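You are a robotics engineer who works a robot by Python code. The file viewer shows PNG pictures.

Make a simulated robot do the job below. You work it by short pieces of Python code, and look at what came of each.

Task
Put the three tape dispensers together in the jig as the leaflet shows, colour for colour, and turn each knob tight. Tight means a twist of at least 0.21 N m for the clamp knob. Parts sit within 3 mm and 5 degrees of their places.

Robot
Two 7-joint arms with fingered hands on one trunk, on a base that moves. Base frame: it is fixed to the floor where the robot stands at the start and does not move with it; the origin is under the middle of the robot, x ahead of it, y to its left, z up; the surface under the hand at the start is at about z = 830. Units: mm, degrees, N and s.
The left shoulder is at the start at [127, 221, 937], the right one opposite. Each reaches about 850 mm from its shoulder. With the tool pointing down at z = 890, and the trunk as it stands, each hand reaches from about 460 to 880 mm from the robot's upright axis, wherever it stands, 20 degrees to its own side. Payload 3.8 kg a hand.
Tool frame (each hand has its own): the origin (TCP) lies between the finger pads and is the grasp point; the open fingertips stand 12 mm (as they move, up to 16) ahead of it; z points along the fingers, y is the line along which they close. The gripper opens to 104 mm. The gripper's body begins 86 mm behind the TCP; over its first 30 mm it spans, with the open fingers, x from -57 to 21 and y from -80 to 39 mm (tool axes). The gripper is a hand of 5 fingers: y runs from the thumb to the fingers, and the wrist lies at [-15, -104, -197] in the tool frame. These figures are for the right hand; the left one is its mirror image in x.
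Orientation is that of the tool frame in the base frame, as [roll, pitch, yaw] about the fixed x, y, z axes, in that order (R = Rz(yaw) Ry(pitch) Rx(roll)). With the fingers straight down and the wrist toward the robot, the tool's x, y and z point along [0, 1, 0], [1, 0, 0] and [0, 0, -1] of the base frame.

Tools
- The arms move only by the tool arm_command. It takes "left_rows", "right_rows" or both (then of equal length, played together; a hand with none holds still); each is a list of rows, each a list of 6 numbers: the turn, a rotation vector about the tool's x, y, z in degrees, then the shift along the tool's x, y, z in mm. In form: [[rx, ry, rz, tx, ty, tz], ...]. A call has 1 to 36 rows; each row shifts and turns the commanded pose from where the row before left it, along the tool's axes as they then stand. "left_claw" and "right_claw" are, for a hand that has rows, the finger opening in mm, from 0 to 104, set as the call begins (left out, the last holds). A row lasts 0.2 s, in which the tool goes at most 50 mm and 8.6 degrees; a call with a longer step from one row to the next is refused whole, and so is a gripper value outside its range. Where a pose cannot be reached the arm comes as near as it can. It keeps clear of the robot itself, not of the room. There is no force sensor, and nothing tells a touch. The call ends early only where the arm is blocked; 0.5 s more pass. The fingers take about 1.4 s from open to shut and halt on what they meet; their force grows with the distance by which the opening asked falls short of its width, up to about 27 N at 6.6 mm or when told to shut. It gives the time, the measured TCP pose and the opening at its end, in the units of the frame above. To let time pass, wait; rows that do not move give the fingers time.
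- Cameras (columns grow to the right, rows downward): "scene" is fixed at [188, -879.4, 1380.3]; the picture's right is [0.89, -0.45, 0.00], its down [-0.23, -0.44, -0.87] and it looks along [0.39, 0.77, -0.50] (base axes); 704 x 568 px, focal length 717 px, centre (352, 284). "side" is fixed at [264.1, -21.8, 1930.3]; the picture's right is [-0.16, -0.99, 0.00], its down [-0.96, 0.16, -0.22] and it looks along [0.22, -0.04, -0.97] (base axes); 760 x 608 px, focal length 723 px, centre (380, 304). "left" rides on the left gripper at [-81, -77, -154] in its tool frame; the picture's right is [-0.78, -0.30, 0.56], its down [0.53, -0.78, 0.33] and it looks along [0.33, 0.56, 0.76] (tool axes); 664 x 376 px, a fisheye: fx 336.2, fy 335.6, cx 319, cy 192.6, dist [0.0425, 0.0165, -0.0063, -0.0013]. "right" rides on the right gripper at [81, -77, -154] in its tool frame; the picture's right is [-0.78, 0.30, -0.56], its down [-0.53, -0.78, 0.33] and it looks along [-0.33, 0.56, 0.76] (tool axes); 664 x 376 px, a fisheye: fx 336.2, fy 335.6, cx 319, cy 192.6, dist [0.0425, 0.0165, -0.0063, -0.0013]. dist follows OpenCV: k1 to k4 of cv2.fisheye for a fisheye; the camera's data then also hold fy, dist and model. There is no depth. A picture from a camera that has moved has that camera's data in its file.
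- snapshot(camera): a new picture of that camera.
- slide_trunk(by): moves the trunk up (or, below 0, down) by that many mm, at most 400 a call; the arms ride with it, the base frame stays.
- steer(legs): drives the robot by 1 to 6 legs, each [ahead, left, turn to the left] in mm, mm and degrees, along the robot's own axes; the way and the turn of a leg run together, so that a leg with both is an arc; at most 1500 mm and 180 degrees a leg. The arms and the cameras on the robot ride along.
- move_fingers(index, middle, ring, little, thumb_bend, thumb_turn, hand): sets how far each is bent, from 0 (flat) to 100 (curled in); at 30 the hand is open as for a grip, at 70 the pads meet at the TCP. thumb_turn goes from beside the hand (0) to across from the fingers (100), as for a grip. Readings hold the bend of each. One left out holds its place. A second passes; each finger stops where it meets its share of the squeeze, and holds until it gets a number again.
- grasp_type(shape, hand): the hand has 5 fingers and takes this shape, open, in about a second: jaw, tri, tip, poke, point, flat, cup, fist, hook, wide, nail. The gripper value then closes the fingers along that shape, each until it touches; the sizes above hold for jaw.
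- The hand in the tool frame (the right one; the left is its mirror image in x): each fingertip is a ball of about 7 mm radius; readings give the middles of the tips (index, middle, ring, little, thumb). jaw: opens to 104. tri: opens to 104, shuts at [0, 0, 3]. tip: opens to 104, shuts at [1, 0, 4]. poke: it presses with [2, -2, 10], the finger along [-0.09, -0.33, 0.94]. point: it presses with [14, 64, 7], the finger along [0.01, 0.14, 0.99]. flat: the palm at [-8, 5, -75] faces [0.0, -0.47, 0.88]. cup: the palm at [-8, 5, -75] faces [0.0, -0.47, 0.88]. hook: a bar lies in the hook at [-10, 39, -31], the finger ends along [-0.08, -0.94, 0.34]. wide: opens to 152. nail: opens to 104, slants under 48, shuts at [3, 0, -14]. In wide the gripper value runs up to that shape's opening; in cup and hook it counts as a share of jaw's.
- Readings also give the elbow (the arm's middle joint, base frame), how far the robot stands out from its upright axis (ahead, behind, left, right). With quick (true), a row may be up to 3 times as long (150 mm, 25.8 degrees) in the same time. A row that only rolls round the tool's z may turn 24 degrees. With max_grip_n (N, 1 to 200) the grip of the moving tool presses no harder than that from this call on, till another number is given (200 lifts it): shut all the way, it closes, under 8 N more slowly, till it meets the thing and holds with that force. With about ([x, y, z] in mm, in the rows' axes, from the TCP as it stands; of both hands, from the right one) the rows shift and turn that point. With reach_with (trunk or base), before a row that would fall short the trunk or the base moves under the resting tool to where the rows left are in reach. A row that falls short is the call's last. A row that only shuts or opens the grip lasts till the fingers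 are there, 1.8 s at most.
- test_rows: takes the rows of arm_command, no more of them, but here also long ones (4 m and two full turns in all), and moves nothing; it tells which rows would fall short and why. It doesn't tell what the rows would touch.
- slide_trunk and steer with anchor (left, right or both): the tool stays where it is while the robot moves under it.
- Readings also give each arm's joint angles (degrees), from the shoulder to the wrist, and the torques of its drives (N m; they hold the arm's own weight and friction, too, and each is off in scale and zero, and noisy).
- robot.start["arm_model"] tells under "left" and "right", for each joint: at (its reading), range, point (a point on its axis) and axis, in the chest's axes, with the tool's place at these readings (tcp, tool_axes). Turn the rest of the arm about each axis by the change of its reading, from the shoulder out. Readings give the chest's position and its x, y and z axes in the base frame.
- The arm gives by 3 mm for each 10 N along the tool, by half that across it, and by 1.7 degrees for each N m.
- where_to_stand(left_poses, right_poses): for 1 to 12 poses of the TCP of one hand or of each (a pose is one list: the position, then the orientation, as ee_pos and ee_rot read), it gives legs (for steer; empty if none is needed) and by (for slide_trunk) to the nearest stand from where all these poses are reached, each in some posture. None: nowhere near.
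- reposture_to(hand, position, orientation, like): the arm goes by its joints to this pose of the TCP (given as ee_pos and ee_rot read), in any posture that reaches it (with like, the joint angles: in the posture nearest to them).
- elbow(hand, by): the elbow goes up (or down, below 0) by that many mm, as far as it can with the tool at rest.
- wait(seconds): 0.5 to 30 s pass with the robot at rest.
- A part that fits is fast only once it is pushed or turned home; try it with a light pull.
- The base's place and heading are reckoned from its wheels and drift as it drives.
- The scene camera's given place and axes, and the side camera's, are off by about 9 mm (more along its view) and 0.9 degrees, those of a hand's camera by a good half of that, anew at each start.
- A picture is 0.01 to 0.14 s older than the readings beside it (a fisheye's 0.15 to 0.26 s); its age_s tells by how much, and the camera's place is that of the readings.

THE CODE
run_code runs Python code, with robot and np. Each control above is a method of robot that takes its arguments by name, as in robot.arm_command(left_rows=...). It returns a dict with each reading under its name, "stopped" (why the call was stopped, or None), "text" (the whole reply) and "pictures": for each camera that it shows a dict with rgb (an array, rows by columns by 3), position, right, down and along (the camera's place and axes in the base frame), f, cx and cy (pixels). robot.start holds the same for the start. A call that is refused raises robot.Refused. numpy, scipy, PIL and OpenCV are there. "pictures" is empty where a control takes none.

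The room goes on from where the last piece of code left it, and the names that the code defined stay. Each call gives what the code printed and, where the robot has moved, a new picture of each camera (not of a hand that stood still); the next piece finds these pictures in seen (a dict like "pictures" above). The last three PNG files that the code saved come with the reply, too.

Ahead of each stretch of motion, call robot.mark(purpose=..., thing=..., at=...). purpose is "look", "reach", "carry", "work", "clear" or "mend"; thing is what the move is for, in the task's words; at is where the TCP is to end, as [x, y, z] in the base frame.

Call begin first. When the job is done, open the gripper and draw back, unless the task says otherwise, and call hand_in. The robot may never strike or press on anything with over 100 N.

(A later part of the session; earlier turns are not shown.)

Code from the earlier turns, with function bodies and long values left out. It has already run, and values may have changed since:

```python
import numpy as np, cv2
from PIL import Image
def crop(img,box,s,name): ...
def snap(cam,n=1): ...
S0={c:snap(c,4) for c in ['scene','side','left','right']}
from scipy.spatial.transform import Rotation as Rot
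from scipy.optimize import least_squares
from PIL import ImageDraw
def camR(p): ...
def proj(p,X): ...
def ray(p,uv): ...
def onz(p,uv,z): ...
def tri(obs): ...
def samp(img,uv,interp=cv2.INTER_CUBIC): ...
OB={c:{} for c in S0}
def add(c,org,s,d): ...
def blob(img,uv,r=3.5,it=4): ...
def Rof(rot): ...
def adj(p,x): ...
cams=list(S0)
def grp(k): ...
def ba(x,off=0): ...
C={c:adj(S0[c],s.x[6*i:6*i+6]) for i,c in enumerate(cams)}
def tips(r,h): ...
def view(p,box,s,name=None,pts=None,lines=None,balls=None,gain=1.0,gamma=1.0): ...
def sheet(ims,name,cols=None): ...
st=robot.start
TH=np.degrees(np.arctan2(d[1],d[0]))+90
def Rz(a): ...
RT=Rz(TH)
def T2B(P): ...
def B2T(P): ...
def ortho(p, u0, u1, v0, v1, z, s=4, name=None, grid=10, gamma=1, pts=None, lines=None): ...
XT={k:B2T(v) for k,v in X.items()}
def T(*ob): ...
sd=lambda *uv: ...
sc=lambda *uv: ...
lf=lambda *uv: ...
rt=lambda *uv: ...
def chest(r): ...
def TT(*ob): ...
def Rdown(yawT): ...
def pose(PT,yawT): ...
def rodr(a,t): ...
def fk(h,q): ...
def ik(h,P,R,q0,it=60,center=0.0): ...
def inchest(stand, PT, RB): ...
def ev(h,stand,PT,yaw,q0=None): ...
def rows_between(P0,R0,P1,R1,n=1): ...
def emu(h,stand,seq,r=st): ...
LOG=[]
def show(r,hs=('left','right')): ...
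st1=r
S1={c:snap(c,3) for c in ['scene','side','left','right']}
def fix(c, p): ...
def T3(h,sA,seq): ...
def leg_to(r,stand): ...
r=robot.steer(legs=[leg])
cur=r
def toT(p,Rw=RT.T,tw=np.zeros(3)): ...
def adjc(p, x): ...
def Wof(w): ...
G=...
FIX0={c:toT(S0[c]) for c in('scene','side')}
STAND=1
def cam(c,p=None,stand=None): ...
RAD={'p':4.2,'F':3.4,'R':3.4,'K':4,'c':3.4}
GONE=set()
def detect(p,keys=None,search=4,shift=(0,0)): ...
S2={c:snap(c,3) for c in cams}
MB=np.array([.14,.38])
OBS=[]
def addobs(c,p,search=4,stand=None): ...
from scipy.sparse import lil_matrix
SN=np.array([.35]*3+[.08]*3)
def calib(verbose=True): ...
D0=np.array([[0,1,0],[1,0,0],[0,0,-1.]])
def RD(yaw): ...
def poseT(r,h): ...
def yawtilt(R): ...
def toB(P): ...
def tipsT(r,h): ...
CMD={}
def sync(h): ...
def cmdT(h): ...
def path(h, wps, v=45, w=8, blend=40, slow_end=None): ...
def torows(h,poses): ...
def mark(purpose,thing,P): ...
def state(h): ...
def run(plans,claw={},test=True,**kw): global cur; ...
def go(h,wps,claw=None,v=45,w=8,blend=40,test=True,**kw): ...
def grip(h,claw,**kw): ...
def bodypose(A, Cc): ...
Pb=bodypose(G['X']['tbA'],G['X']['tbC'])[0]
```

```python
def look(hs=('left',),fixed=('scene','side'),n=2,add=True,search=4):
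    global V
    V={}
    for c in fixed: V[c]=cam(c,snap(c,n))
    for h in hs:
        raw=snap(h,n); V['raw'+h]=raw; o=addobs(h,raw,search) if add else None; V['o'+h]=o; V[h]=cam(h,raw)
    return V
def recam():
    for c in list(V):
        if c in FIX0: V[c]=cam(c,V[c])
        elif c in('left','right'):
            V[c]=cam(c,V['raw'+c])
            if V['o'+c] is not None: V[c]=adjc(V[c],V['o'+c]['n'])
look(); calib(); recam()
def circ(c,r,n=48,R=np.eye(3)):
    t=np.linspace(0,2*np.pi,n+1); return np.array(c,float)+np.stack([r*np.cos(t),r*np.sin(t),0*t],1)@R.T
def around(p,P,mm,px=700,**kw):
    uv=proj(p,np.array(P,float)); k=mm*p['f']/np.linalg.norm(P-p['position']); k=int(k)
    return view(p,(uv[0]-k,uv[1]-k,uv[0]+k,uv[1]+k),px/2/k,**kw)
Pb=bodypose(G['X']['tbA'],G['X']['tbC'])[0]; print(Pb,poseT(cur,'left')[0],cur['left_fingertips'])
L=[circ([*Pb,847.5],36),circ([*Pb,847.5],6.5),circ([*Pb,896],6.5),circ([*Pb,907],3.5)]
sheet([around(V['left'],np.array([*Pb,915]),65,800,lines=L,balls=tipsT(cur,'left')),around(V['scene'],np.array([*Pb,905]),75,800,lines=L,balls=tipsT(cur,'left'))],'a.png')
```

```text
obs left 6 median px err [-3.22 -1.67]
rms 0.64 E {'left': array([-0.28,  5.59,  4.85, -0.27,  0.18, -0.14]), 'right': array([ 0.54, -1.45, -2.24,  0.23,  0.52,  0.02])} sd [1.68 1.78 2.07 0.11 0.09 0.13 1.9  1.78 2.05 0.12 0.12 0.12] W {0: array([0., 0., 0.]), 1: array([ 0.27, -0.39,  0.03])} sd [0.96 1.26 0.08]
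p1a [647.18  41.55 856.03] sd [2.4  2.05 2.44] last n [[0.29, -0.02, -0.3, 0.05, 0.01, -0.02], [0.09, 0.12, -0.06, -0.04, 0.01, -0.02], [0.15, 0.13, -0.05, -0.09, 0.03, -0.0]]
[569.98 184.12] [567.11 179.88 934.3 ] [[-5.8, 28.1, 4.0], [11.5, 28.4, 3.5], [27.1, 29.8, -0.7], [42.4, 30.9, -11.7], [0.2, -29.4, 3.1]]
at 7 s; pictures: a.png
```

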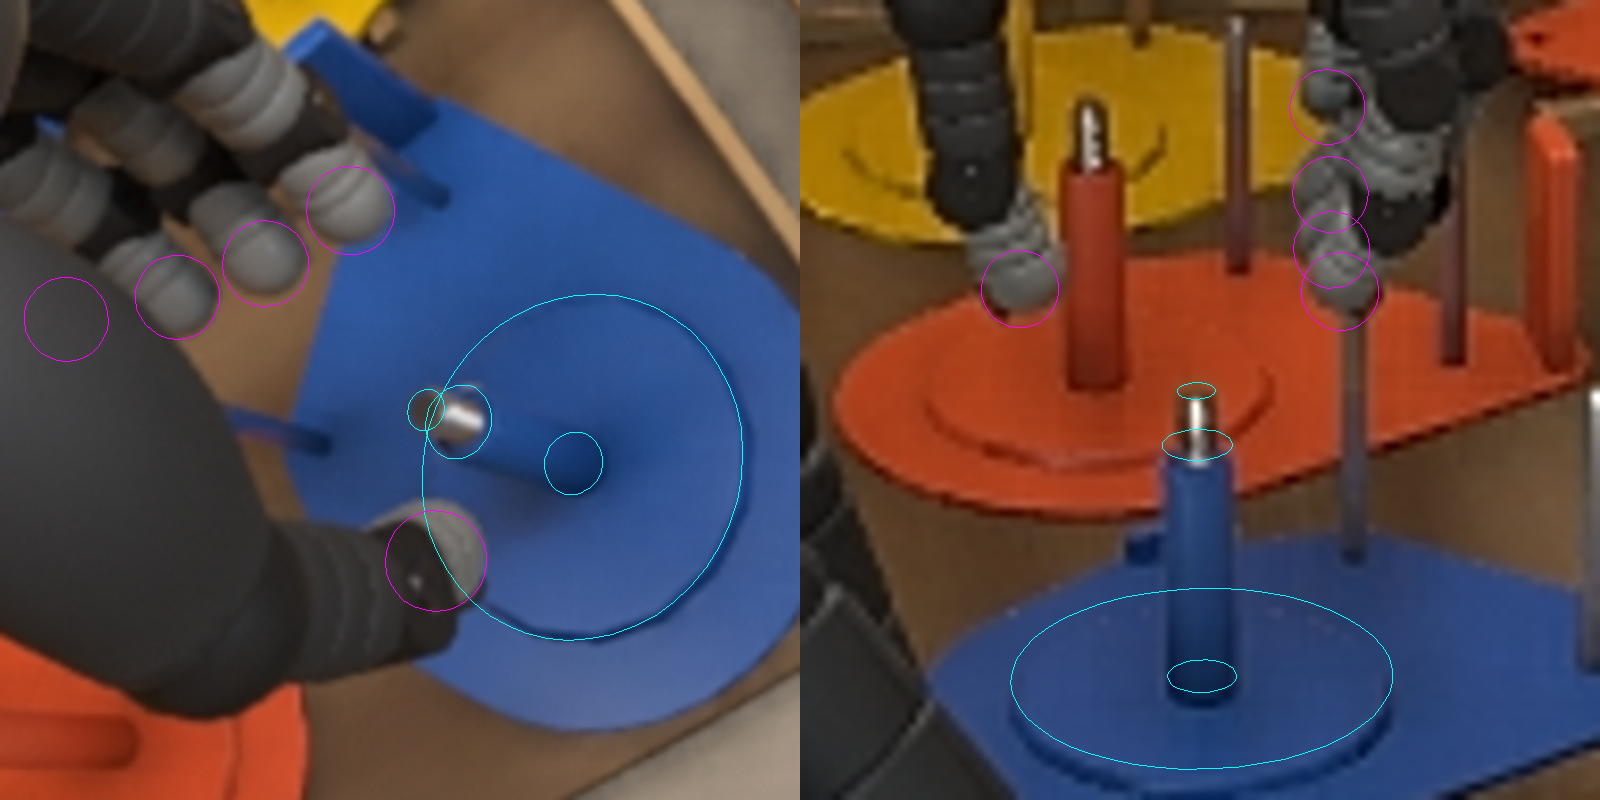

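```python
PEG0=np.mean([XT[k] for k in XT if k[0]=='p'],0)
G['z']=0.
def Wof(w,z=None): return Rz(w[2]-TH),np.array([w[0],w[1],G['z'] if z is None else z])
def cam(c,p=None,stand=None):
    if c in FIX0:
        q=adjc(toT(FIXR[c],*Wof(G['W'][0])),G['fix'][c])
        if p is not None: q['rgb']=p['rgb']
        return q
    return adjc(toT(p,*Wof(G['W'][STAND if stand is None else stand])),G['E'][c])
FIXR={c:{k:v for k,v in S0[c].items() if k!='all'} for c in FIX0}
TIPOBS=[] # (camera name, raw picture, point in reported base frame, uv, sigma, stand)
from scipy.optimize._numdiff import approx_derivative, group_columns
def calib(verbose=True,iters=5):
    ks=list(G['X']); ki={k:i for i,k in enumerate(ks)}; Ws=list(G['W']); HO=[o for o in OBS if 'p' in o]
    x0=np.concatenate([G['fix']['scene'],G['fix']['side'],G['E']['left'],G['E']['right'],[G['z']]]+[G['W'][k] for k in Ws]+[G['X'][k] for k in ks]+[o['n'] for o in HO])
    iX=25+3*len(Ws); iN=iX+3*len(ks); ci={'scene':0,'side':6,'left':12,'right':18}
    def res(x,sp=None):
        r=[]; Xa=x[iX:iN].reshape(-1,3); j=0; row=0; Wa=x[25:iX].reshape(-1,3)
        def put(v,cols):
            nonlocal row
            r.append(v)
            if sp is not None: sp.append((row,len(v),cols))
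            row+=len(v)
        for o in OBS:
            c=o['c']; idx=[ki[k] for k in o['ob']]; s=o.get('stand',0); cols=list(range(ci[c],ci[c]+6))+[24,25+3*s,26+3*s,27+3*s]
            q=adjc(toT(o['p'] if 'p' in o else FIXR[c],*Wof(Wa[s],x[24])),x[ci[c]:ci[c]+6])
            if 'p' in o:
                n=x[iN+6*j:iN+6*j+6]; nc=list(range(iN+6*j,iN+6*j+6)); cols+=nc; j+=1
                q=adjc(q,n); put(n/SN,nc)
            sg=np.maximum(.25,.15*q['f']/np.linalg.norm(Xa[idx]-q['position'],axis=1))[:,None]
            e=(proj(q,Xa[idx])-np.array(list(o['ob'].values())))/sg
            if sp is None: r.append(e.ravel())
            else:
                for ii,ee in zip(idx,e): put(ee,cols+[iX+3*ii,iX+3*ii+1,iX+3*ii+2])
        for c,p,Pt,uv,sg in TIPOBS:
            put((proj(adjc(toT(p,np.eye(3)),x[ci[c]:ci[c]+6]),Pt)-uv)/sg,list(range(ci[c],ci[c]+6)))
        put(x[:24]/np.array(([5.2]*3+[.52]*3)*2+([3]*3+[.3]*3)*2),list(range(24)))
        put((np.diff(Wa,axis=0)/[8,8,.8]).ravel(),list(range(25,iX)))
        for g in 'cptHFRKJ':
            ii=[i for i,k in enumerate(ks) if k[0]==g]; z=Xa[ii,2]; put((z-z.mean())/.15,[iX+3*i+2 for i in ii])
        a,b=ki['p1a'],ki['p3a']
        put(np.r_[Xa[a]-[648.9,41.8,859.15],Xa[b,0]-648.9]/.01,[iX+3*a,iX+3*a+1,iX+3*a+2,iX+3*b])
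        return np.concatenate(r)
    sp=[]; r0=res(x0,sp); A=lil_matrix((len(r0),len(x0)),dtype=int)
    for a,n,cols in sp:
        for i in range(a,a+n): A[i,cols]=1
    A=A.tocsr(); gr=group_columns(A); x=x0.copy()
    for it in range(iters):
        r=res(x); J=approx_derivative(res,x,method='2-point',abs_step=1e-4,sparsity=(A,gr),f0=r).toarray(); w=1/(1+(r/2.5)**2); w[-4:]=1
        N=J.T@(J*w[:,None])+1e-6*np.eye(len(x)); x=x-np.linalg.solve(N,J.T@(w*r))
    G['fix']['scene'],G['fix']['side'],G['E']['left'],G['E']['right']=x[:24].reshape(4,6); G['z']=x[24]
    for i,k in enumerate(Ws): G['W'][k]=x[25+3*i:28+3*i]
    for k in ks: G['X'][k]=x[iX+3*ki[k]:iX+3*ki[k]+3]
    for j,o in enumerate(HO): o['n']=x[iN+6*j:iN+6*j+6]
    sd=np.sqrt(np.diag(np.linalg.inv(N)))
    if verbose:
        print('rms',np.sqrt(np.mean(res(x)**2)).round(2),'E',G['E']['left'],G['E']['right'],'z',round(G['z'],2),'W',G['W'][STAND],'sd',sd[24],sd[25+3*STAND:28+3*STAND],'last n',HO[-1]['n'])
def tipsB(r,h): return np.array(r[h+'_fingertips'])@Rof(r[h+'_ee_rot']).T+r[h+'_ee_pos']
# ball centres read from the last overlay
p=V['left']; k=int(65*p['f']/np.linalg.norm(np.array([*Pb,915])-p['position'])); sc_=800/2/k
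tp=tipsT(cur,'left'); tb=tipsB(cur,'left')
for i,dd in [(0,(-3,-7)),(1,(-3,-6)),(2,(-1,-5)),(4,(-4,-9))]:
    TIPOBS.append(('left',{a:b for a,b in V['rawleft'].items() if a not in('all','rgb')},tb[i],proj(p,tp[i])+np.array(dd)/sc_,2.5))
calib(iters=8); recam()
for k in ['p1a','p2a','p3a','p1d','p2d','p3d','J1','tbA','cbA','K1','F1','H2']: print(k,G['X'][k],end=' ')
Pb=bodypose(G['X']['tbA'],G['X']['tbC'])[0]; print(Pb,poseT(cur,'left')[0])
L=[circ([*Pb,847.5],36),circ([*Pb,847.5],6.5),circ([*Pb,896],6.5),circ([*Pb,907],3.5)]
sheet([around(V['left'],np.array([*Pb,915]),65,800,lines=L,balls=tipsT(cur,'left')),around(V['scene'],np.array([*Pb,905]),75,800,lines=L,balls=tipsT(cur,'left'))],'a.png')
ortho(V['left'],505,690,110,260,847.5,6,'b.png')
```

```text
rms 0.62 E [ 0.29  6.82  4.57 -0.28  0.18 -0.16] [-0.16 -0.61 -2.31  0.23  0.49 -0.  ] z 3.35 W [ 3.44 -1.51  0.11] sd 2.020343041693761 [1.53 1.46 0.14] last n [ 0.08  0.18 -0.07 -0.09  0.02 -0.  ]
p1a [648.9   41.8  859.15] p2a [ 648.82 -107.83  859.23] p3a [ 648.9  -257.36  859.23] p1d [514.36 -22.09 859.21] p2d [ 514.27 -171.41  859.22] p3d [ 514.09 -321.13  859.19] J1 [684.35  91.28 854.38] tbA [647.45 183.94 901.94] cbA [756.42 374.47 852.05] K1 [378.5   38.4  858.09] F1 [450.4   62.55 893.12] H2 [420.64 193.51 889.03] [571.47 184.16] [570.02 179.55 937.65]
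at 7 s; pictures: a.png, b.png
```

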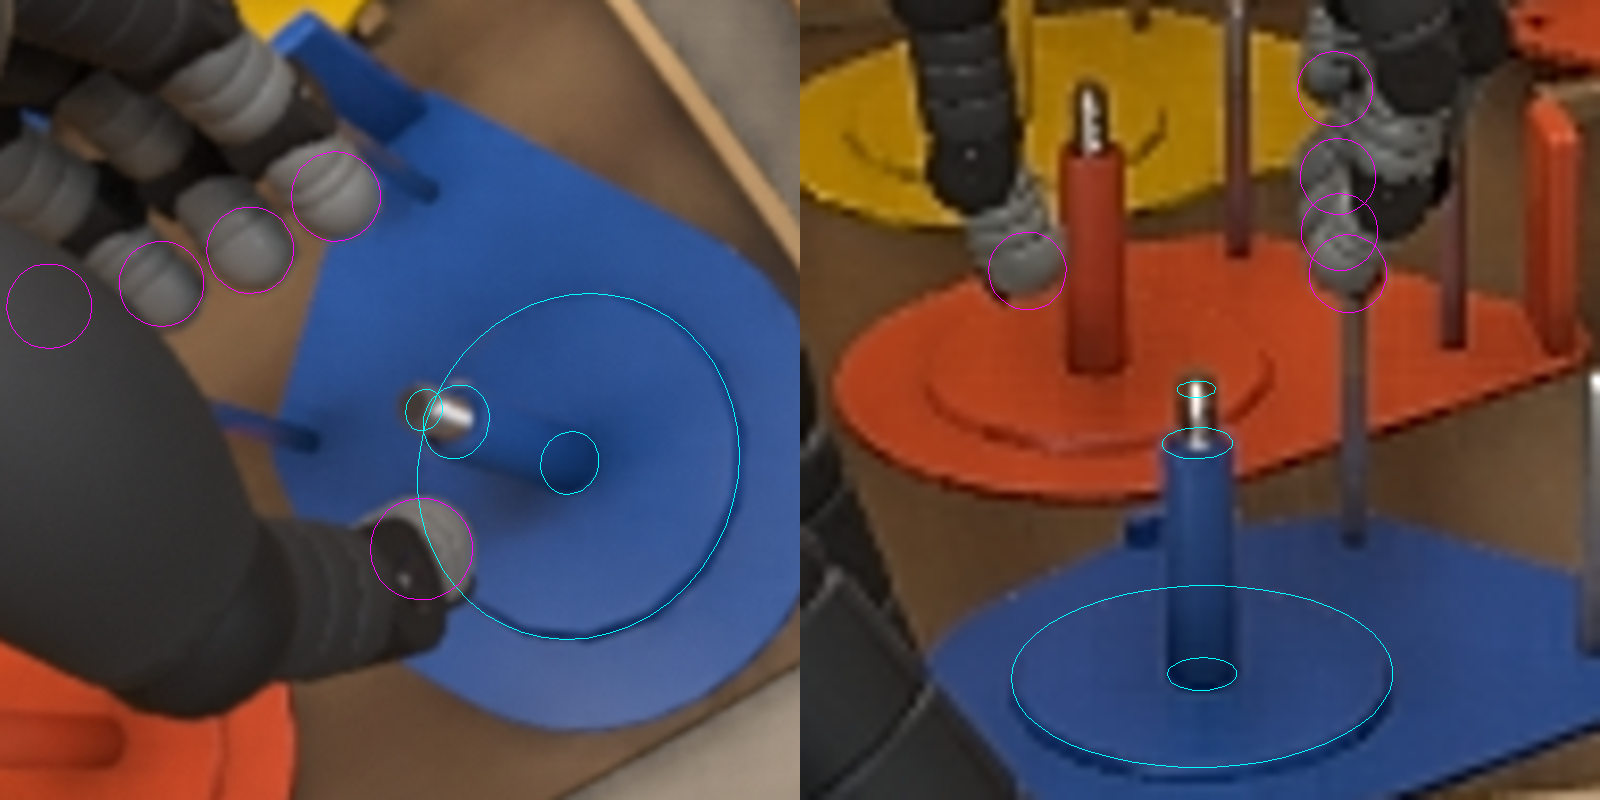

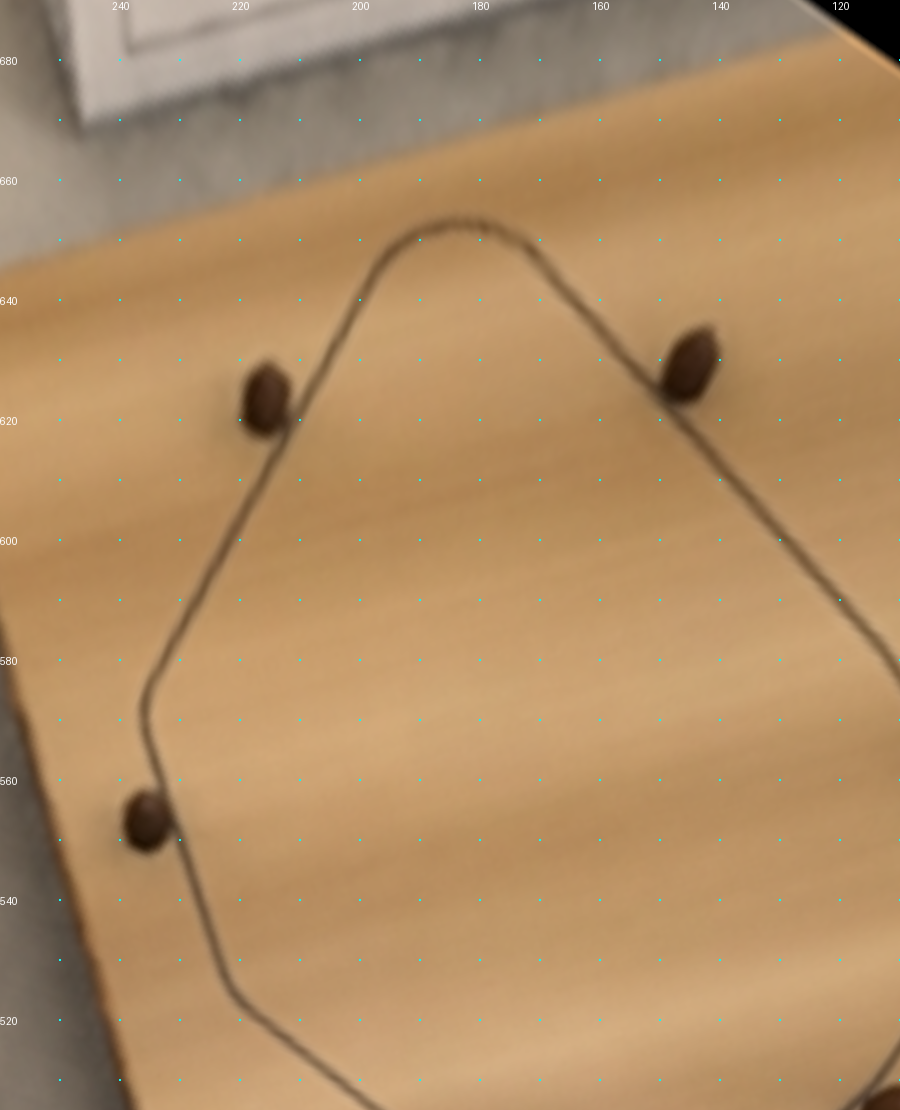

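```python
def ortho(p,u0,u1,v0,v1,z,s=4,name=None,grid=10,gamma=1,pts=None,lines=None):
    U=np.arange(u1,u0,-1/s)-.5/s; Vv=np.arange(v1,v0,-1/s)-.5/s
    VV,UU=np.meshgrid(Vv,U); img=samp(p['rgb'],proj(p,np.stack([UU,VV,np.full_like(UU,z)],-1)))
    if gamma!=1: img=(255*(img/255.)**gamma).astype(np.uint8)
    im=Image.fromarray(img); d=ImageDraw.Draw(im)
    if grid:
        for u in np.arange(np.ceil(u0/grid)*grid,u1,grid):
            for v in np.arange(np.ceil(v0/grid)*grid,v1,grid):
                x,y=(v1-v)*s,(u1-u)*s; d.rectangle([x-1,y-1,x,y],fill=(0,255,255))
            if round(u/grid)%2==0: d.text((0,(u1-u)*s-5),str(int(u)),fill=(255,255,255))
        for v in np.arange(np.ceil(v0/grid)*grid,v1,grid):
            if round(v/grid)%2==0: d.text(((v1-v)*s-8,0),str(int(v)),fill=(255,255,255))
    for q in (pts if pts is not None else []):
        x,y=(v1-q[1])*s,(u1-q[0])*s; d.line([x-6,y,x+6,y],fill=(255,0,255)); d.line([x,y-6,x,y+6],fill=(255,0,255))
    for L in (lines or []): d.line([((v1-q[1])*s,(u1-q[0])*s) for q in L],fill=(255,0,255))
    if name: im.save(name)
    return im
def ocam(o): 
    q=cam(o['c'],o['p'],o['stand']); return adjc(q,o['n'])
# trace the printed line of the nests radially
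def trace(p,c,z,r0):
    out=[]; g=p['rgb'].astype(np.float32).mean(2)
    for a,rr in r0:
        rs=rr+np.arange(-3,3.01,.1); d=np.array([np.cos(np.radians(a)),np.sin(np.radians(a)),0])
        v=samp(g,proj(p,np.array([*c,z])+rs[:,None]*d)[None])[0]; i=v.argmin(); out.append(np.array([*c,z])+rs[i]*d)
    return np.array(out)
from scipy.spatial import ConvexHull
def hull(cs,off=0):
    P=np.vstack([circ([x,y,0],r+off,180) for x,y,r in cs]); P=P[ConvexHull(P[:,:2]).vertices]; P=np.vstack([P,P[:1]])
    s=np.r_[0,np.cumsum(np.linalg.norm(np.diff(P,axis=0),axis=1))]; t=np.linspace(0,s[-1],241)
    return np.stack([np.interp(t,s,P[:,j]) for j in range(3)],1)
HB=[(0,0,55),(88,0,15),(40,54.5,11),(-2,59.5,5)]
B0=hull(HB)
pl0=ocam(OBS[2]); sd0=cam('side',S0['side'])
N1=np.array([566.8,7.0])
sheet([ortho(sd0,505,690,120,260,844.4,5.5,lines=[B0+[*Pb,0]]),ortho(V['side'],500,685,-57,83,854.3,5.5,lines=[B0+[*N1,0]])],'a.png')
sheet([ortho(pl0,505,690,120,260,844.4,5.5,lines=[B0+[*Pb,0]]),ortho(ocam(OBS[5]),500,685,-57-149.6,83-149.6,854.3,5.5,lines=[B0+[N1[0],N1[1]-149.6,0]])],'b.png')
for n in (1,2,3):
    c=N1+[0,-149.6*(n-1)]; print([round(float(np.linalg.norm(B0[:,:2]+c-G['X'][f'p{n}{k}'][:2],axis=1).min()),2) for k in 'abcdef'])
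```

```text
[5.21, 3.56, 3.01, 4.99, 5.84, 5.71]
[5.13, 3.4, 3.1, 4.93, 6.14, 5.86]
[5.23, 3.53, 2.81, 5.14, 6.17, 6.03]
at 7 s; pictures: a.png, b.png
```

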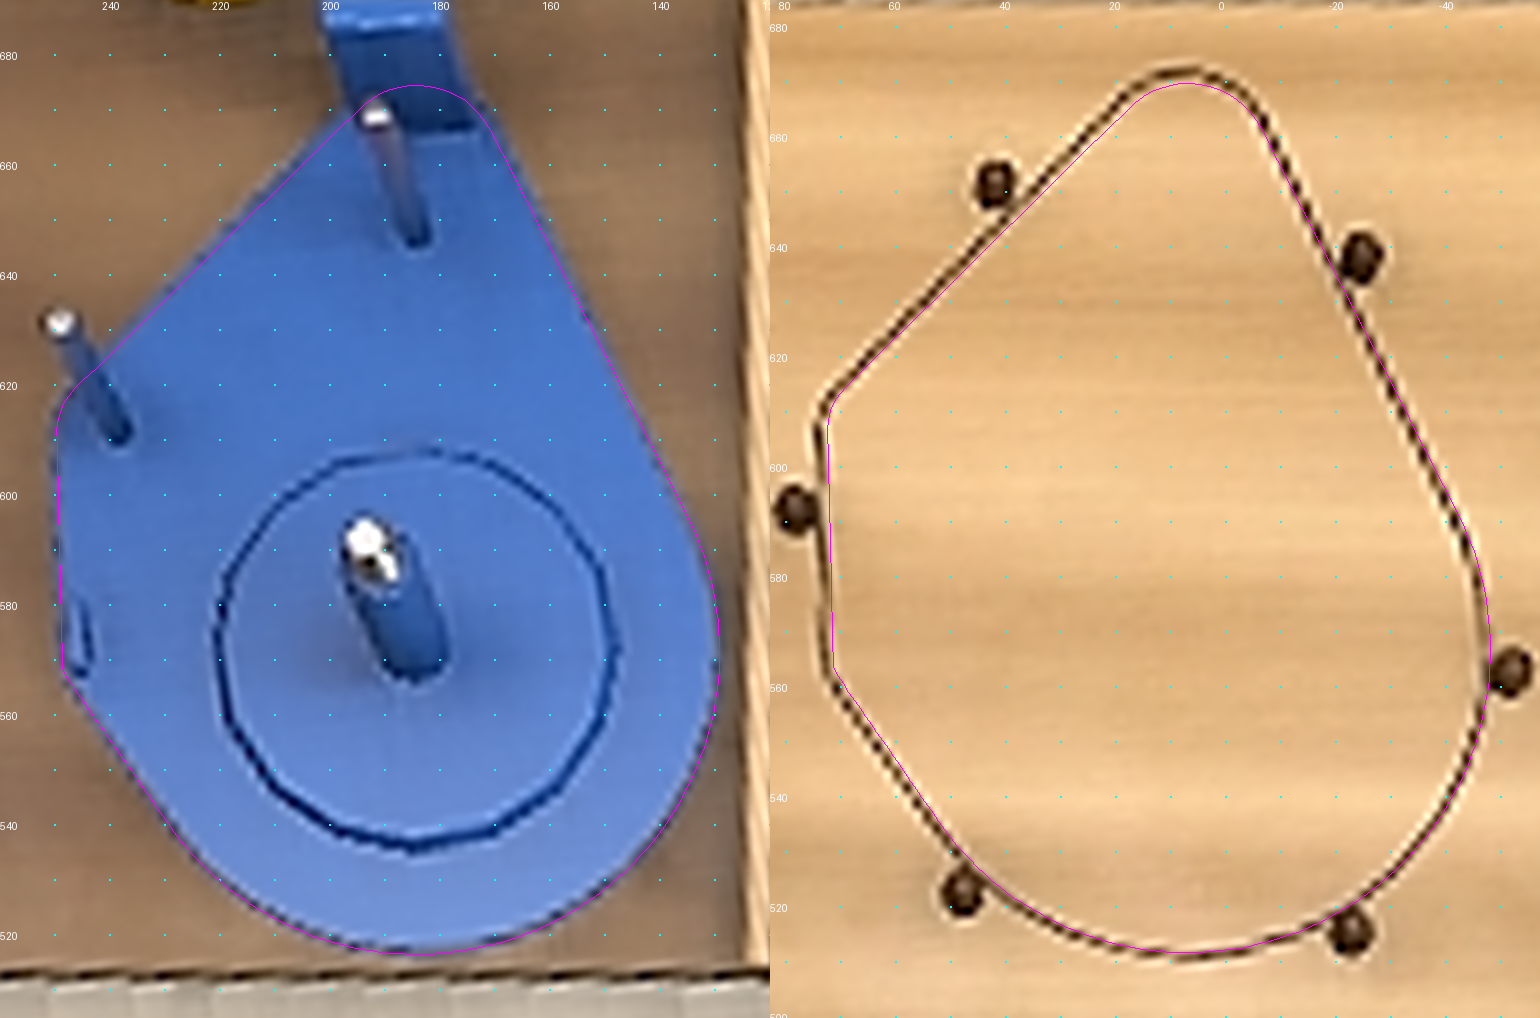

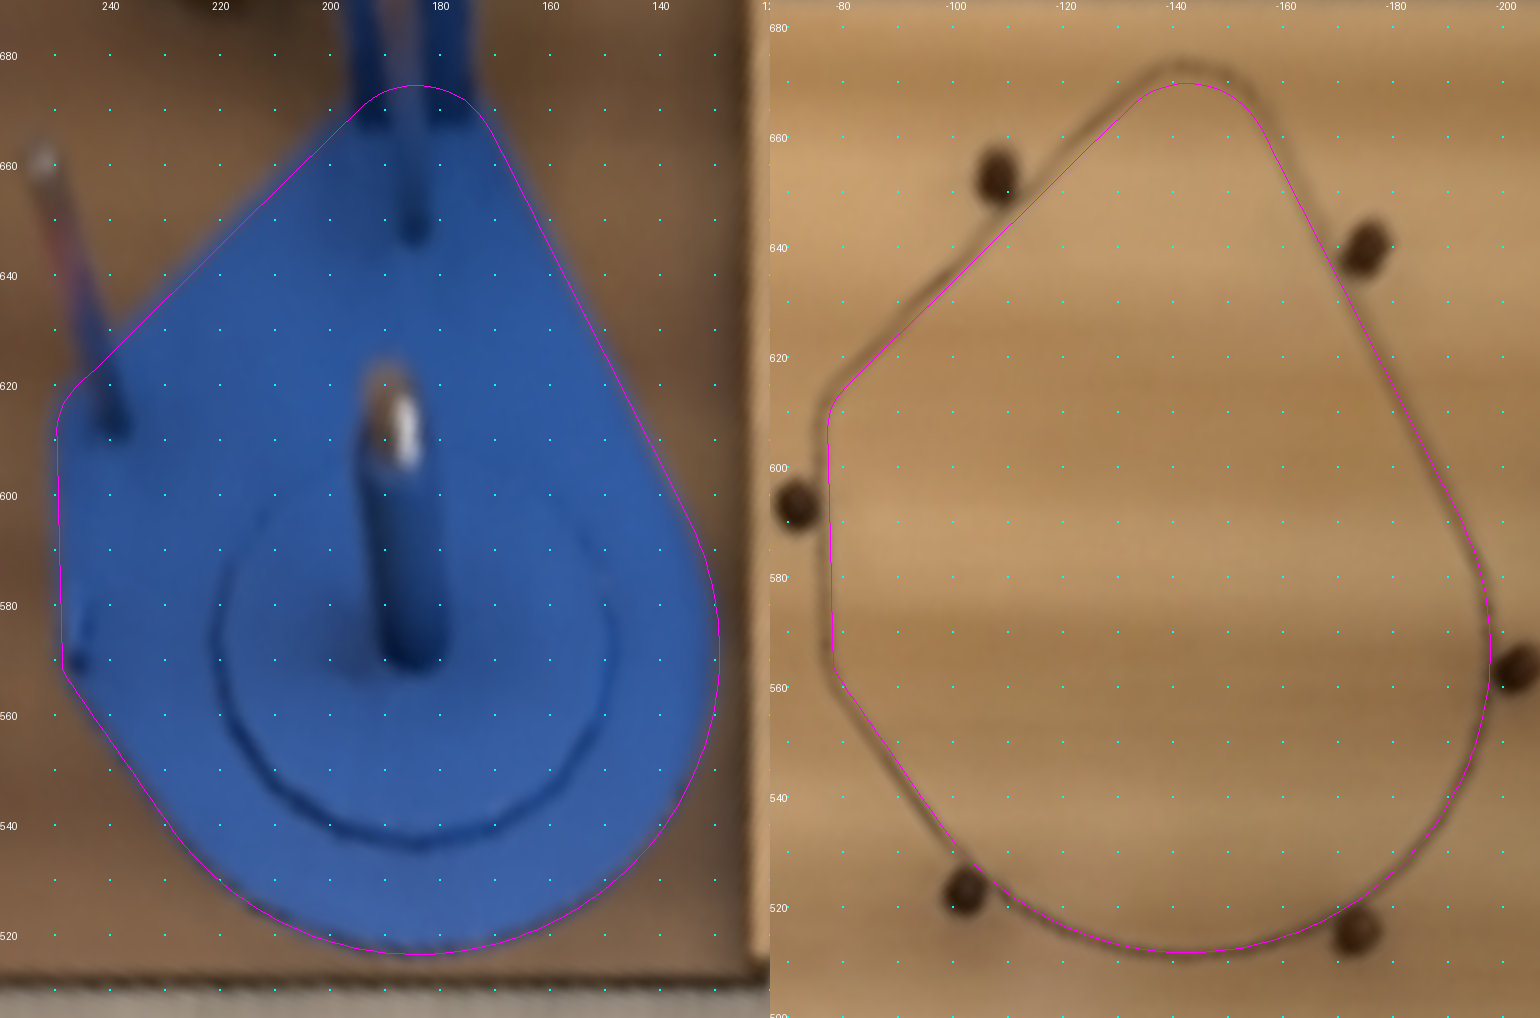

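```python
HB=[(0,0,54.3),(90,0,15),(40,54.5,11.3),(-1,60,4.5)]; B0=hull(HB)
def pegd(c,n,a=0):
    Bx=(B0@Rz(a).T)[:,:2]+c; out=[]
    for k in 'abcdef':
        q=G['X'][f'p{n}{k}'][:2]; A,Bb=Bx[:-1],Bx[1:]; t=np.clip(((q-A)*(Bb-A)).sum(1)/((Bb-A)**2).sum(1),0,1); out.append(np.linalg.norm(A+t[:,None]*(Bb-A)-q,axis=1).min())
    return np.array(out)
NEST={}
for n in (1,2,3):
    s=least_squares(lambda x:pegd(x[:2],n)-x[2],[566.4,7.9-149.6*(n-1),4.6]); NEST[n]=s.x[:2]; print(n,s.x,s.fun)
yaw=-5
ofs=Rz(yaw)[:2,:2]@np.array([0.5,2.0])   # spindle's place relative to the TCP (ahead, left)
Pg=np.array([*(Pb-ofs),882])
mark('reach','blue dispenser body',Pg)
go('left',[(Pg+[0,0,35],yaw),(Pg,yaw)],v=25,blend=10)
grip('left',0)
```

```text
1 [565.2    7.92   4.67] [ 0.04  0.14 -0.21  0.07  0.06 -0.1 ]
2 [ 565.05 -141.58    4.69] [-0.03  0.11 -0.07 -0.08  0.15 -0.08]
3 [ 565.03 -291.09    4.74] [-0.03  0.28 -0.36  0.11  0.05 -0.06]
Traceback (most recent call last):
  File "code22", line 15, in <module>
    go('left',[(Pg+[0,0,35],yaw),(Pg,yaw)],v=25,blend=10)
    ~~^^^^^^^^^^^^^^^^^^^^^^^^^^^^^^^^^^^^^^^^^^^^^^^^^^^
  File "code18", line 61, in go
    def go(h,wps,claw=None,v=45,w=8,blend=40,test=True,**kw): return run({h:path(h,wps,v,w,blend)},{} if claw is None else {h:claw},test,**kw)
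                                                                     ~~~^^^^^^^^^^^^^^^^^^^^^^^^^^^^^^^^^^^^^^^^^^^^^^^^^^^^^^^^^^^^^^^^^^^^^^
  File "code18", line 53, in run
    if 'every row is in reach' not in t: raise Exception(t)
                                         ^^^^^^^^^^^^^^^^^^
Exception: left hand would fall short: row 4 (row 4: joint 4 at its end (1 is at the shoulder); short by 9.0 mm and 0.0 degrees; the last pose is in reach with the trunk moved by 50.0 mm; with reach_with the robot looks for a place from which the rows are in reach)
left fingertips at the last pose, as now bent (base frame): [[620.0, 6.0, 874.0], [627.0, 22.0, 875.0], [632.0, 37.0, 878.0], [640.0, 51.0, 890.0], [569.0, 32.0, 875.0]]
at 7 s; pictures: scene, side
```

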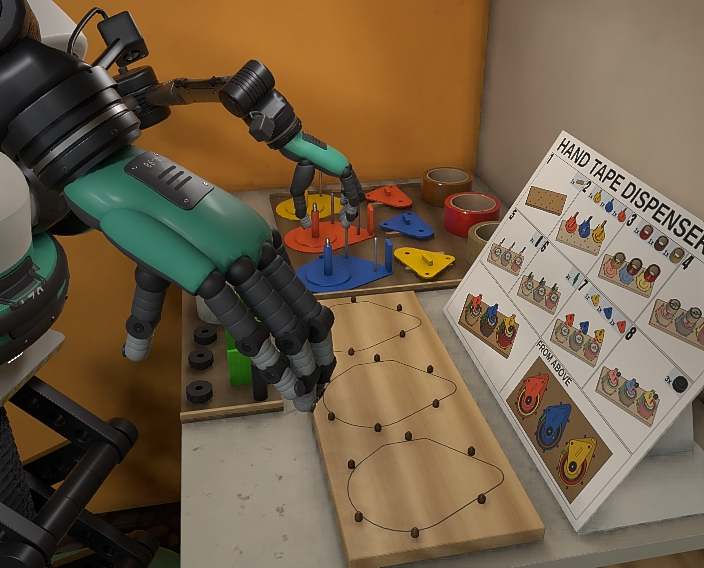

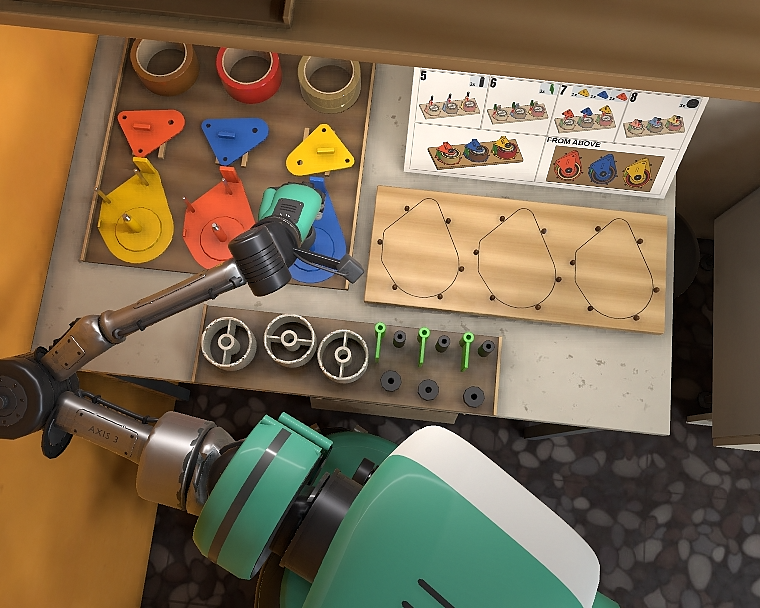

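```python
yaw=-30
ofs=Rz(yaw)[:2,:2]@np.array([0.5,2.0])
Pg=np.array([*(Pb-ofs),882])
mark('reach','blue dispenser body',Pg)
go('left',[(Pg+[0,0,35],yaw),(Pg,yaw)],v=25,blend=10)
grip('left',0)
```

```text
6 rows left P [568.6 182.4 882.5] yaw/tilt [-30.03  -0.16   0.32] meas-cmd [-1.44 -0.31  0.45] [ 0.32  0.16 -0.03] gap 43.5 elb [ 253.  478. 1051.] q [108. 114. -90. 140.  78. -60.  23.] t 8.7
1 rows left P [568.8 182.  882.2] yaw/tilt [-30.03  -0.16   0.32] meas-cmd [-1.23 -0.67  0.15] [ 0.32  0.16 -0.03] gap 5.1 elb [ 253.  478. 1051.] q [108. 114. -90. 140.  78. -60.  23.] t 10.8
tips [[-5.8, 6.7, 2.8], [11.5, 12.4, 3.4], [27.8, 5.2, 0.0], [42.7, 7.4, -11.8], [0.2, -8.8, 2.2]] bend [70.0, 66.0, 71.0, 71.0, 69.0, 100.0]
at 11 s; pictures: scene, left, side
```

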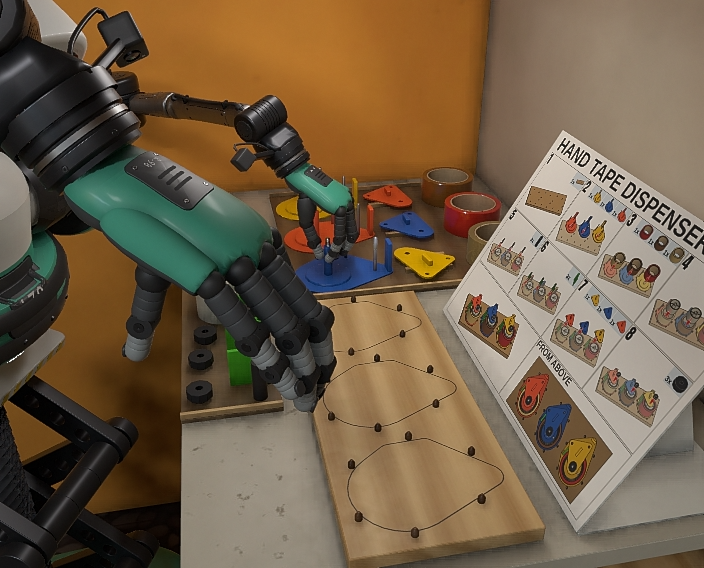

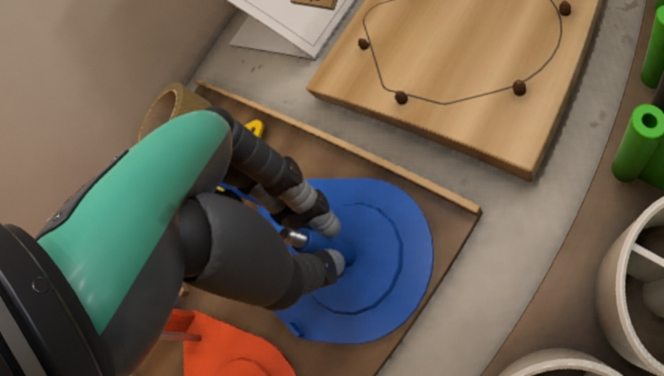

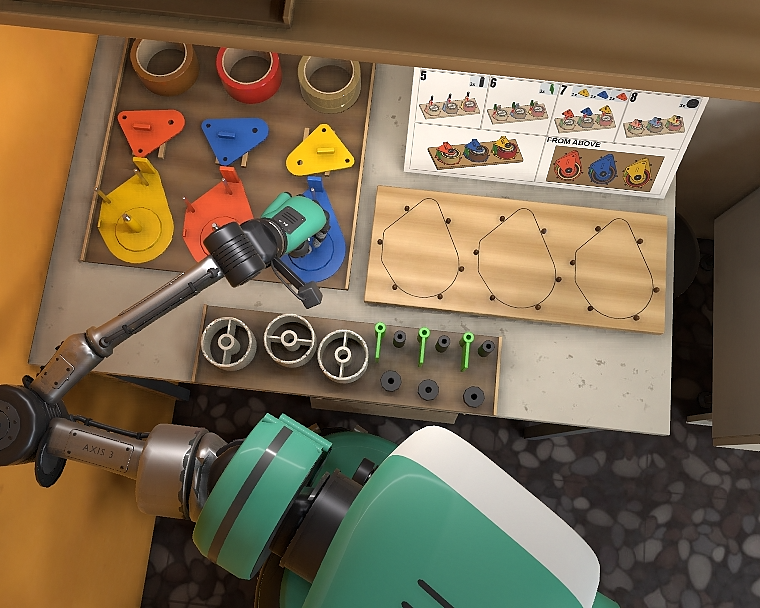

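```python
look(); calib(); recam()
def colf(img,kind):
    f=img.astype(np.float32)+8; R,Gc,B=f[...,0],f[...,1],f[...,2]
    if kind=='b': return (B-R)/255
    if kind=='r': return (R-1.45*Gc)/255
    if kind=='y': return (Gc*.9+R*.3-1.9*B)/255
    if kind=='g': return (Gc-R)/255
    return f.mean(2)/255
def edges(p,Pw,Nw,F,search,sign=1,thr=.03,test=None):
    # along the outward normal find where F drops (sign=1) or rises (sign=-1)
    uv=proj(p,Pw); Tw=np.cross(Nw[1],Nw[0]) if isinstance(Nw,tuple) else None
    n0=Nw[0] if isinstance(Nw,tuple) else Nw
    tt=proj(p,Pw+.1*Tw)-uv; nn=np.stack([tt[:,1],-tt[:,0]],1); nn/=np.linalg.norm(nn,axis=1)[:,None]+1e-9
    nn*=np.sign(((proj(p,Pw+.1*n0)-uv)*nn).sum(1))[:,None]
    a=np.arange(-search-1.5,search+1.51,.25); pts=uv[:,None]+a[None,:,None]*nn[:,None]
    v=samp(F.astype(np.float32),pts); g=sign*(v[:,:-6]-v[:,6:]); aa=a[3:-3]
    g2=g[:,3:-3]; i=g2.argmax(1)+3; ok=(g[np.arange(len(g)),i]>thr)&(i>3)&(i<g.shape[1]-4)
    off=np.array([(aa[j-3:j+4]*np.maximum(gg[j-3:j+4]-.6*gg[j],0)).sum()/(np.maximum(gg[j-3:j+4]-.6*gg[j],0).sum()+1e-9) for gg,j in zip(g,i)])
    e=uv+off[:,None]*nn; Hh,Ww=F.shape; ok&=(e[:,0]>3)&(e[:,1]>3)&(e[:,0]<Ww-3)&(e[:,1]<Hh-3)
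    if test is not None:
        ins=samp(p['rgb'],(e-2.2*nn)[None])[0].astype(float); out=samp(p['rgb'],(e+2.2*nn)[None])[0].astype(float); ok&=test(ins,out)
    return e,nn,ok
def outn(L):
    t=np.gradient(L,axis=0); t/=np.linalg.norm(t,axis=1)[:,None]; n=np.cross(t,[0,0,1.])
    return n*np.sign(((L-L.mean(0))*n).sum())
def pose6(x): return x[:3],Rz(x[5])@Rot.from_rotvec(np.radians([x[3],x[4],0])).as_matrix()
def fitpose(x0,feats,prior,searches=(5,3,2,1.5),pts=()):
    # feats(x) -> list of (cam, model points, model normals, F, sign, thr, test, sigma); pts: (cam, model point, uv, sigma)
    x=np.array(x0,float); x0=x.copy()
    for s in searches:
        P,R=pose6(x); M=[]
        for p,Pm,Nm,F,sign,thr,test,sg in feats(x):
            if len(Pm)==0: continue
            e,nn,ok=edges(p,Pm@R.T+P,(Nm@R.T,np.tile(R[:,2],(len(Pm),1))),F,s,sign,thr,test)
            if ok.any(): M.append((p,Pm[ok],e[ok],nn[ok],sg))
        def res(x):
            P,R=pose6(x)
            return np.concatenate([((proj(p,Pm@R.T+P)-e)*nn).sum(1)/sg for p,Pm,e,nn,sg in M]+[(proj(p,R@np.array(Pm)+P)-uv)/sg for p,Pm,uv,sg in pts]+[(x-x0)/prior])
        for fs in (3,1):
            so=least_squares(res,x,loss='cauchy',f_scale=fs); x=so.x
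    sd=np.sqrt(np.diag(np.linalg.inv(so.jac.T@so.jac)))
    print('fit',x.round(2),'sd',sd.round(2),'n',[len(m[1]) for m in M],'med',np.median(np.abs(so.fun)).round(2)); return x,M
def sat(c): return (c.max(-1)-c.min(-1))/(c.max(-1)+5)
PT_=3.3
def bodyfeats(col,cs):
    Fs=[colf(p['rgb'],col) for p in cs]; Nn=outn(B0)[:-1]; L=B0[:-1]; keep=L[:,0]<88
    def test(i,o):
        fi=colf(i[None],col)[0]; fo=colf(o[None],col)[0]
        return (fi>.06)&(fo<.5*fi)&((sat(o)>.17)|(o.max(1)>120))&(o[:,0]>o[:,1])
    def feats(x):
        P,R=pose6(x); out=[]
        for p,F in zip(cs,Fs):
            cv_=(p['position']-P)@R; facing=((cv_-L)*Nn).sum(1)>0
            Pm=L+np.where(facing,0,PT_)[:,None]*[0,0,1.]
            out.append((p,Pm[keep],Nn[keep],F,1,.04,test,.5))
        return out
    return feats
def bodylines(x):
    P,R=pose6(x); Ls=[B0+[0,0,PT_],circ([0,0,6.4],36),circ([0,0,55],6.5),np.array([[76,0,3.5],[76,0,61]]),np.array([[40,54.5,3.5],[40,54.5,61]]),np.array([[0,0,55],[0,0,68.]])]
    return [L@R.T+P for L in Ls]
print('rest'); xb0,_=fitpose([*Pb,841.1,0,0,0],bodyfeats('b',[sd0,pl0,ocam(OBS[3]),cam('scene',S0['scene'])]),np.array([5,5,5,3,3,5.]))
print('now'); xb,M=fitpose(xb0,bodyfeats('b',[V['left'],V['scene'],V['side']]),np.array([5,5,5,3,3,5.]),searches=(8,5,3,2))
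P,R=poseT(cur,'left'); print('TCP',P,'spindle in tool',R.T@(pose6(xb)[0]+pose6(xb)[1]@[0,0,38]-P))
c0=np.array([*Pb,870])
sheet([around(V['left'],c0,70,800,lines=bodylines(xb),balls=tipsT(cur,'left')),around(V['scene'],c0+[20,0,0],90,800,lines=bodylines(xb))],'a.png')
```

```text
rms 0.62 E [ 0.29  6.82  4.57 -0.28  0.18 -0.16] [-0.16 -0.6  -2.3   0.23  0.49 -0.  ] z 3.35 W [ 3.44 -1.51  0.11] sd 2.0200523988469827 [1.52 1.46 0.14] last n [ 0.08  0.18 -0.07 -0.09  0.02 -0.  ]
rest
fit [571.67 184.38 842.17  -0.63   0.11  -0.21] sd [0.07 0.07 0.1  0.11 0.1  0.13] n [204, 205, 201, 179] med 0.35
now
fit [568.57 186.96 842.82   0.2    1.14  -1.24] sd [0.09 0.06 0.18 0.16 0.19 0.18] n [153, 111, 76] med 0.65
TCP [568.81 182.01 882.15] spindle in tool [ 4.41 -1.94  1.36]
at 11 s; pictures: a.png
```

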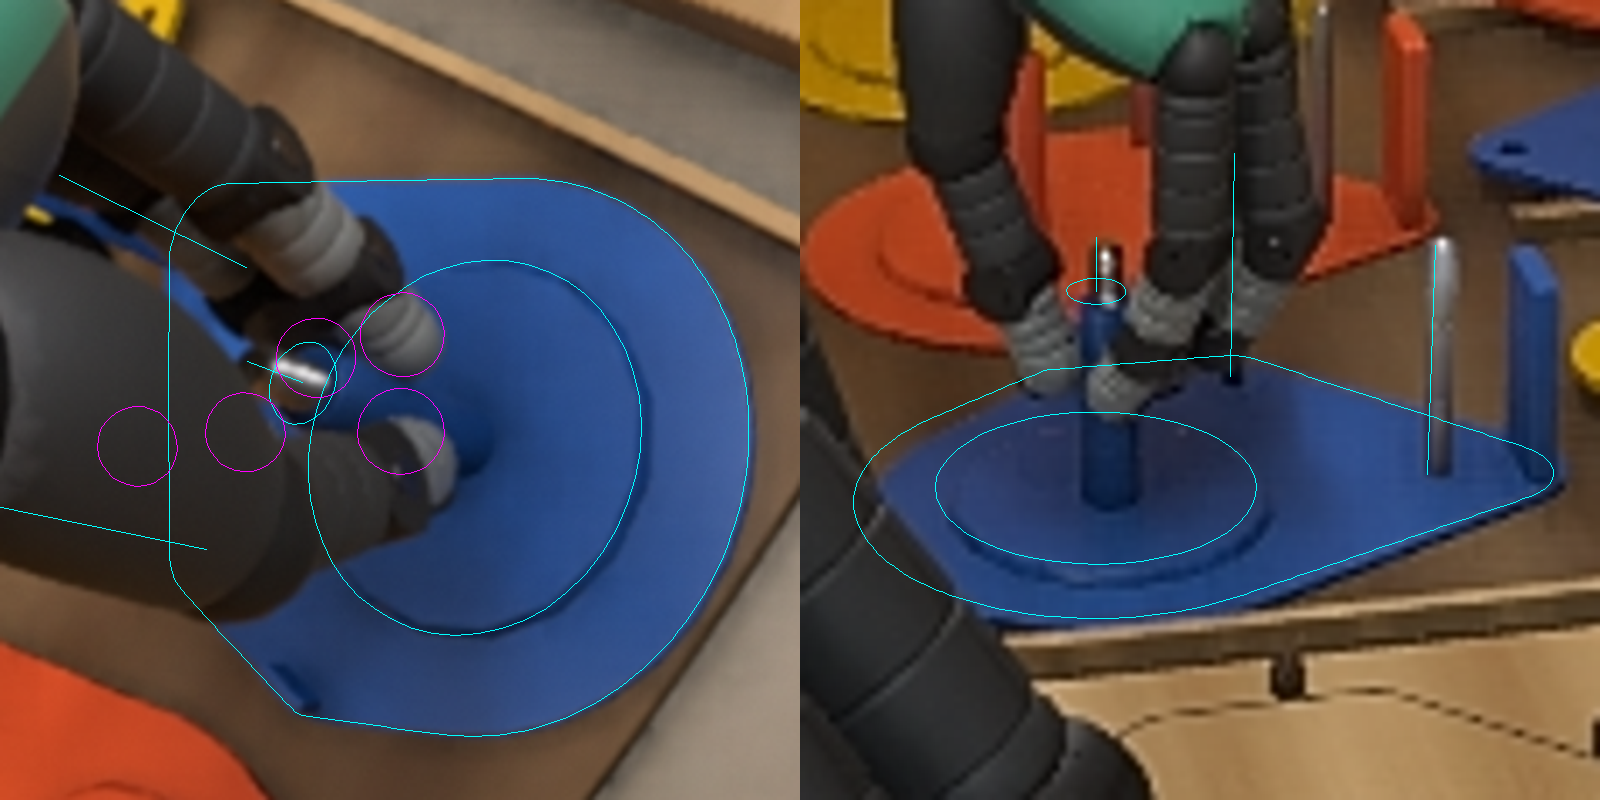

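```python
d=detect(V['left'],search=10); print({k:(d[k]-proj(V['left'],G['X'][k])).round(1).tolist() for k in d})
view(V['left'],(300,0,664,260),4,'a.png',pts=[G['X'][k] for k in G['X'] if k[:2]=='p1' or k in('F1','J1','J2','cyA')])
print(V['rawleft']['position'],cur['left_ee_pos'],Rof(cur['left_ee_rot']).T@(V['rawleft']['position']-cur['left_ee_pos']))
for o,rr in [(OBS[2],st),(OBS[4],st1),(OBS[5],LOG[1]),(OBS[8],LOG[2])]:
    print(o['c'],Rof(rr['left_ee_rot']).T@(o['p']['position']-rr['left_ee_pos']),Rot.from_matrix(Rof(rr['left_ee_rot']).T@camR(o['p']).T).as_rotvec(degrees=True))
print(Rot.from_matrix(Rof(cur['left_ee_rot']).T@camR(V['rawleft']).T).as_rotvec(degrees=True))
```

```text
{'p1a': [0.4, 2.0]}
[ 483.    22.6 1034.2] [594.0, 21.9, 878.8] [ -78.68  -78.56 -155.27]
left [ -79.9   -75.83 -154.93] [ -38.59  -38.29 -143.59]
left [ -79.8  -75.6 -155.2] [ -38.53  -38.3  -143.59]
left [ -80.69  -78.26 -154.  ] [ -38.58  -38.52 -143.56]
left [ -80.36  -77.15 -155.89] [ -38.6   -38.52 -143.66]
[ -38.63  -38.65 -143.55]
at 11 s; pictures: a.png
```

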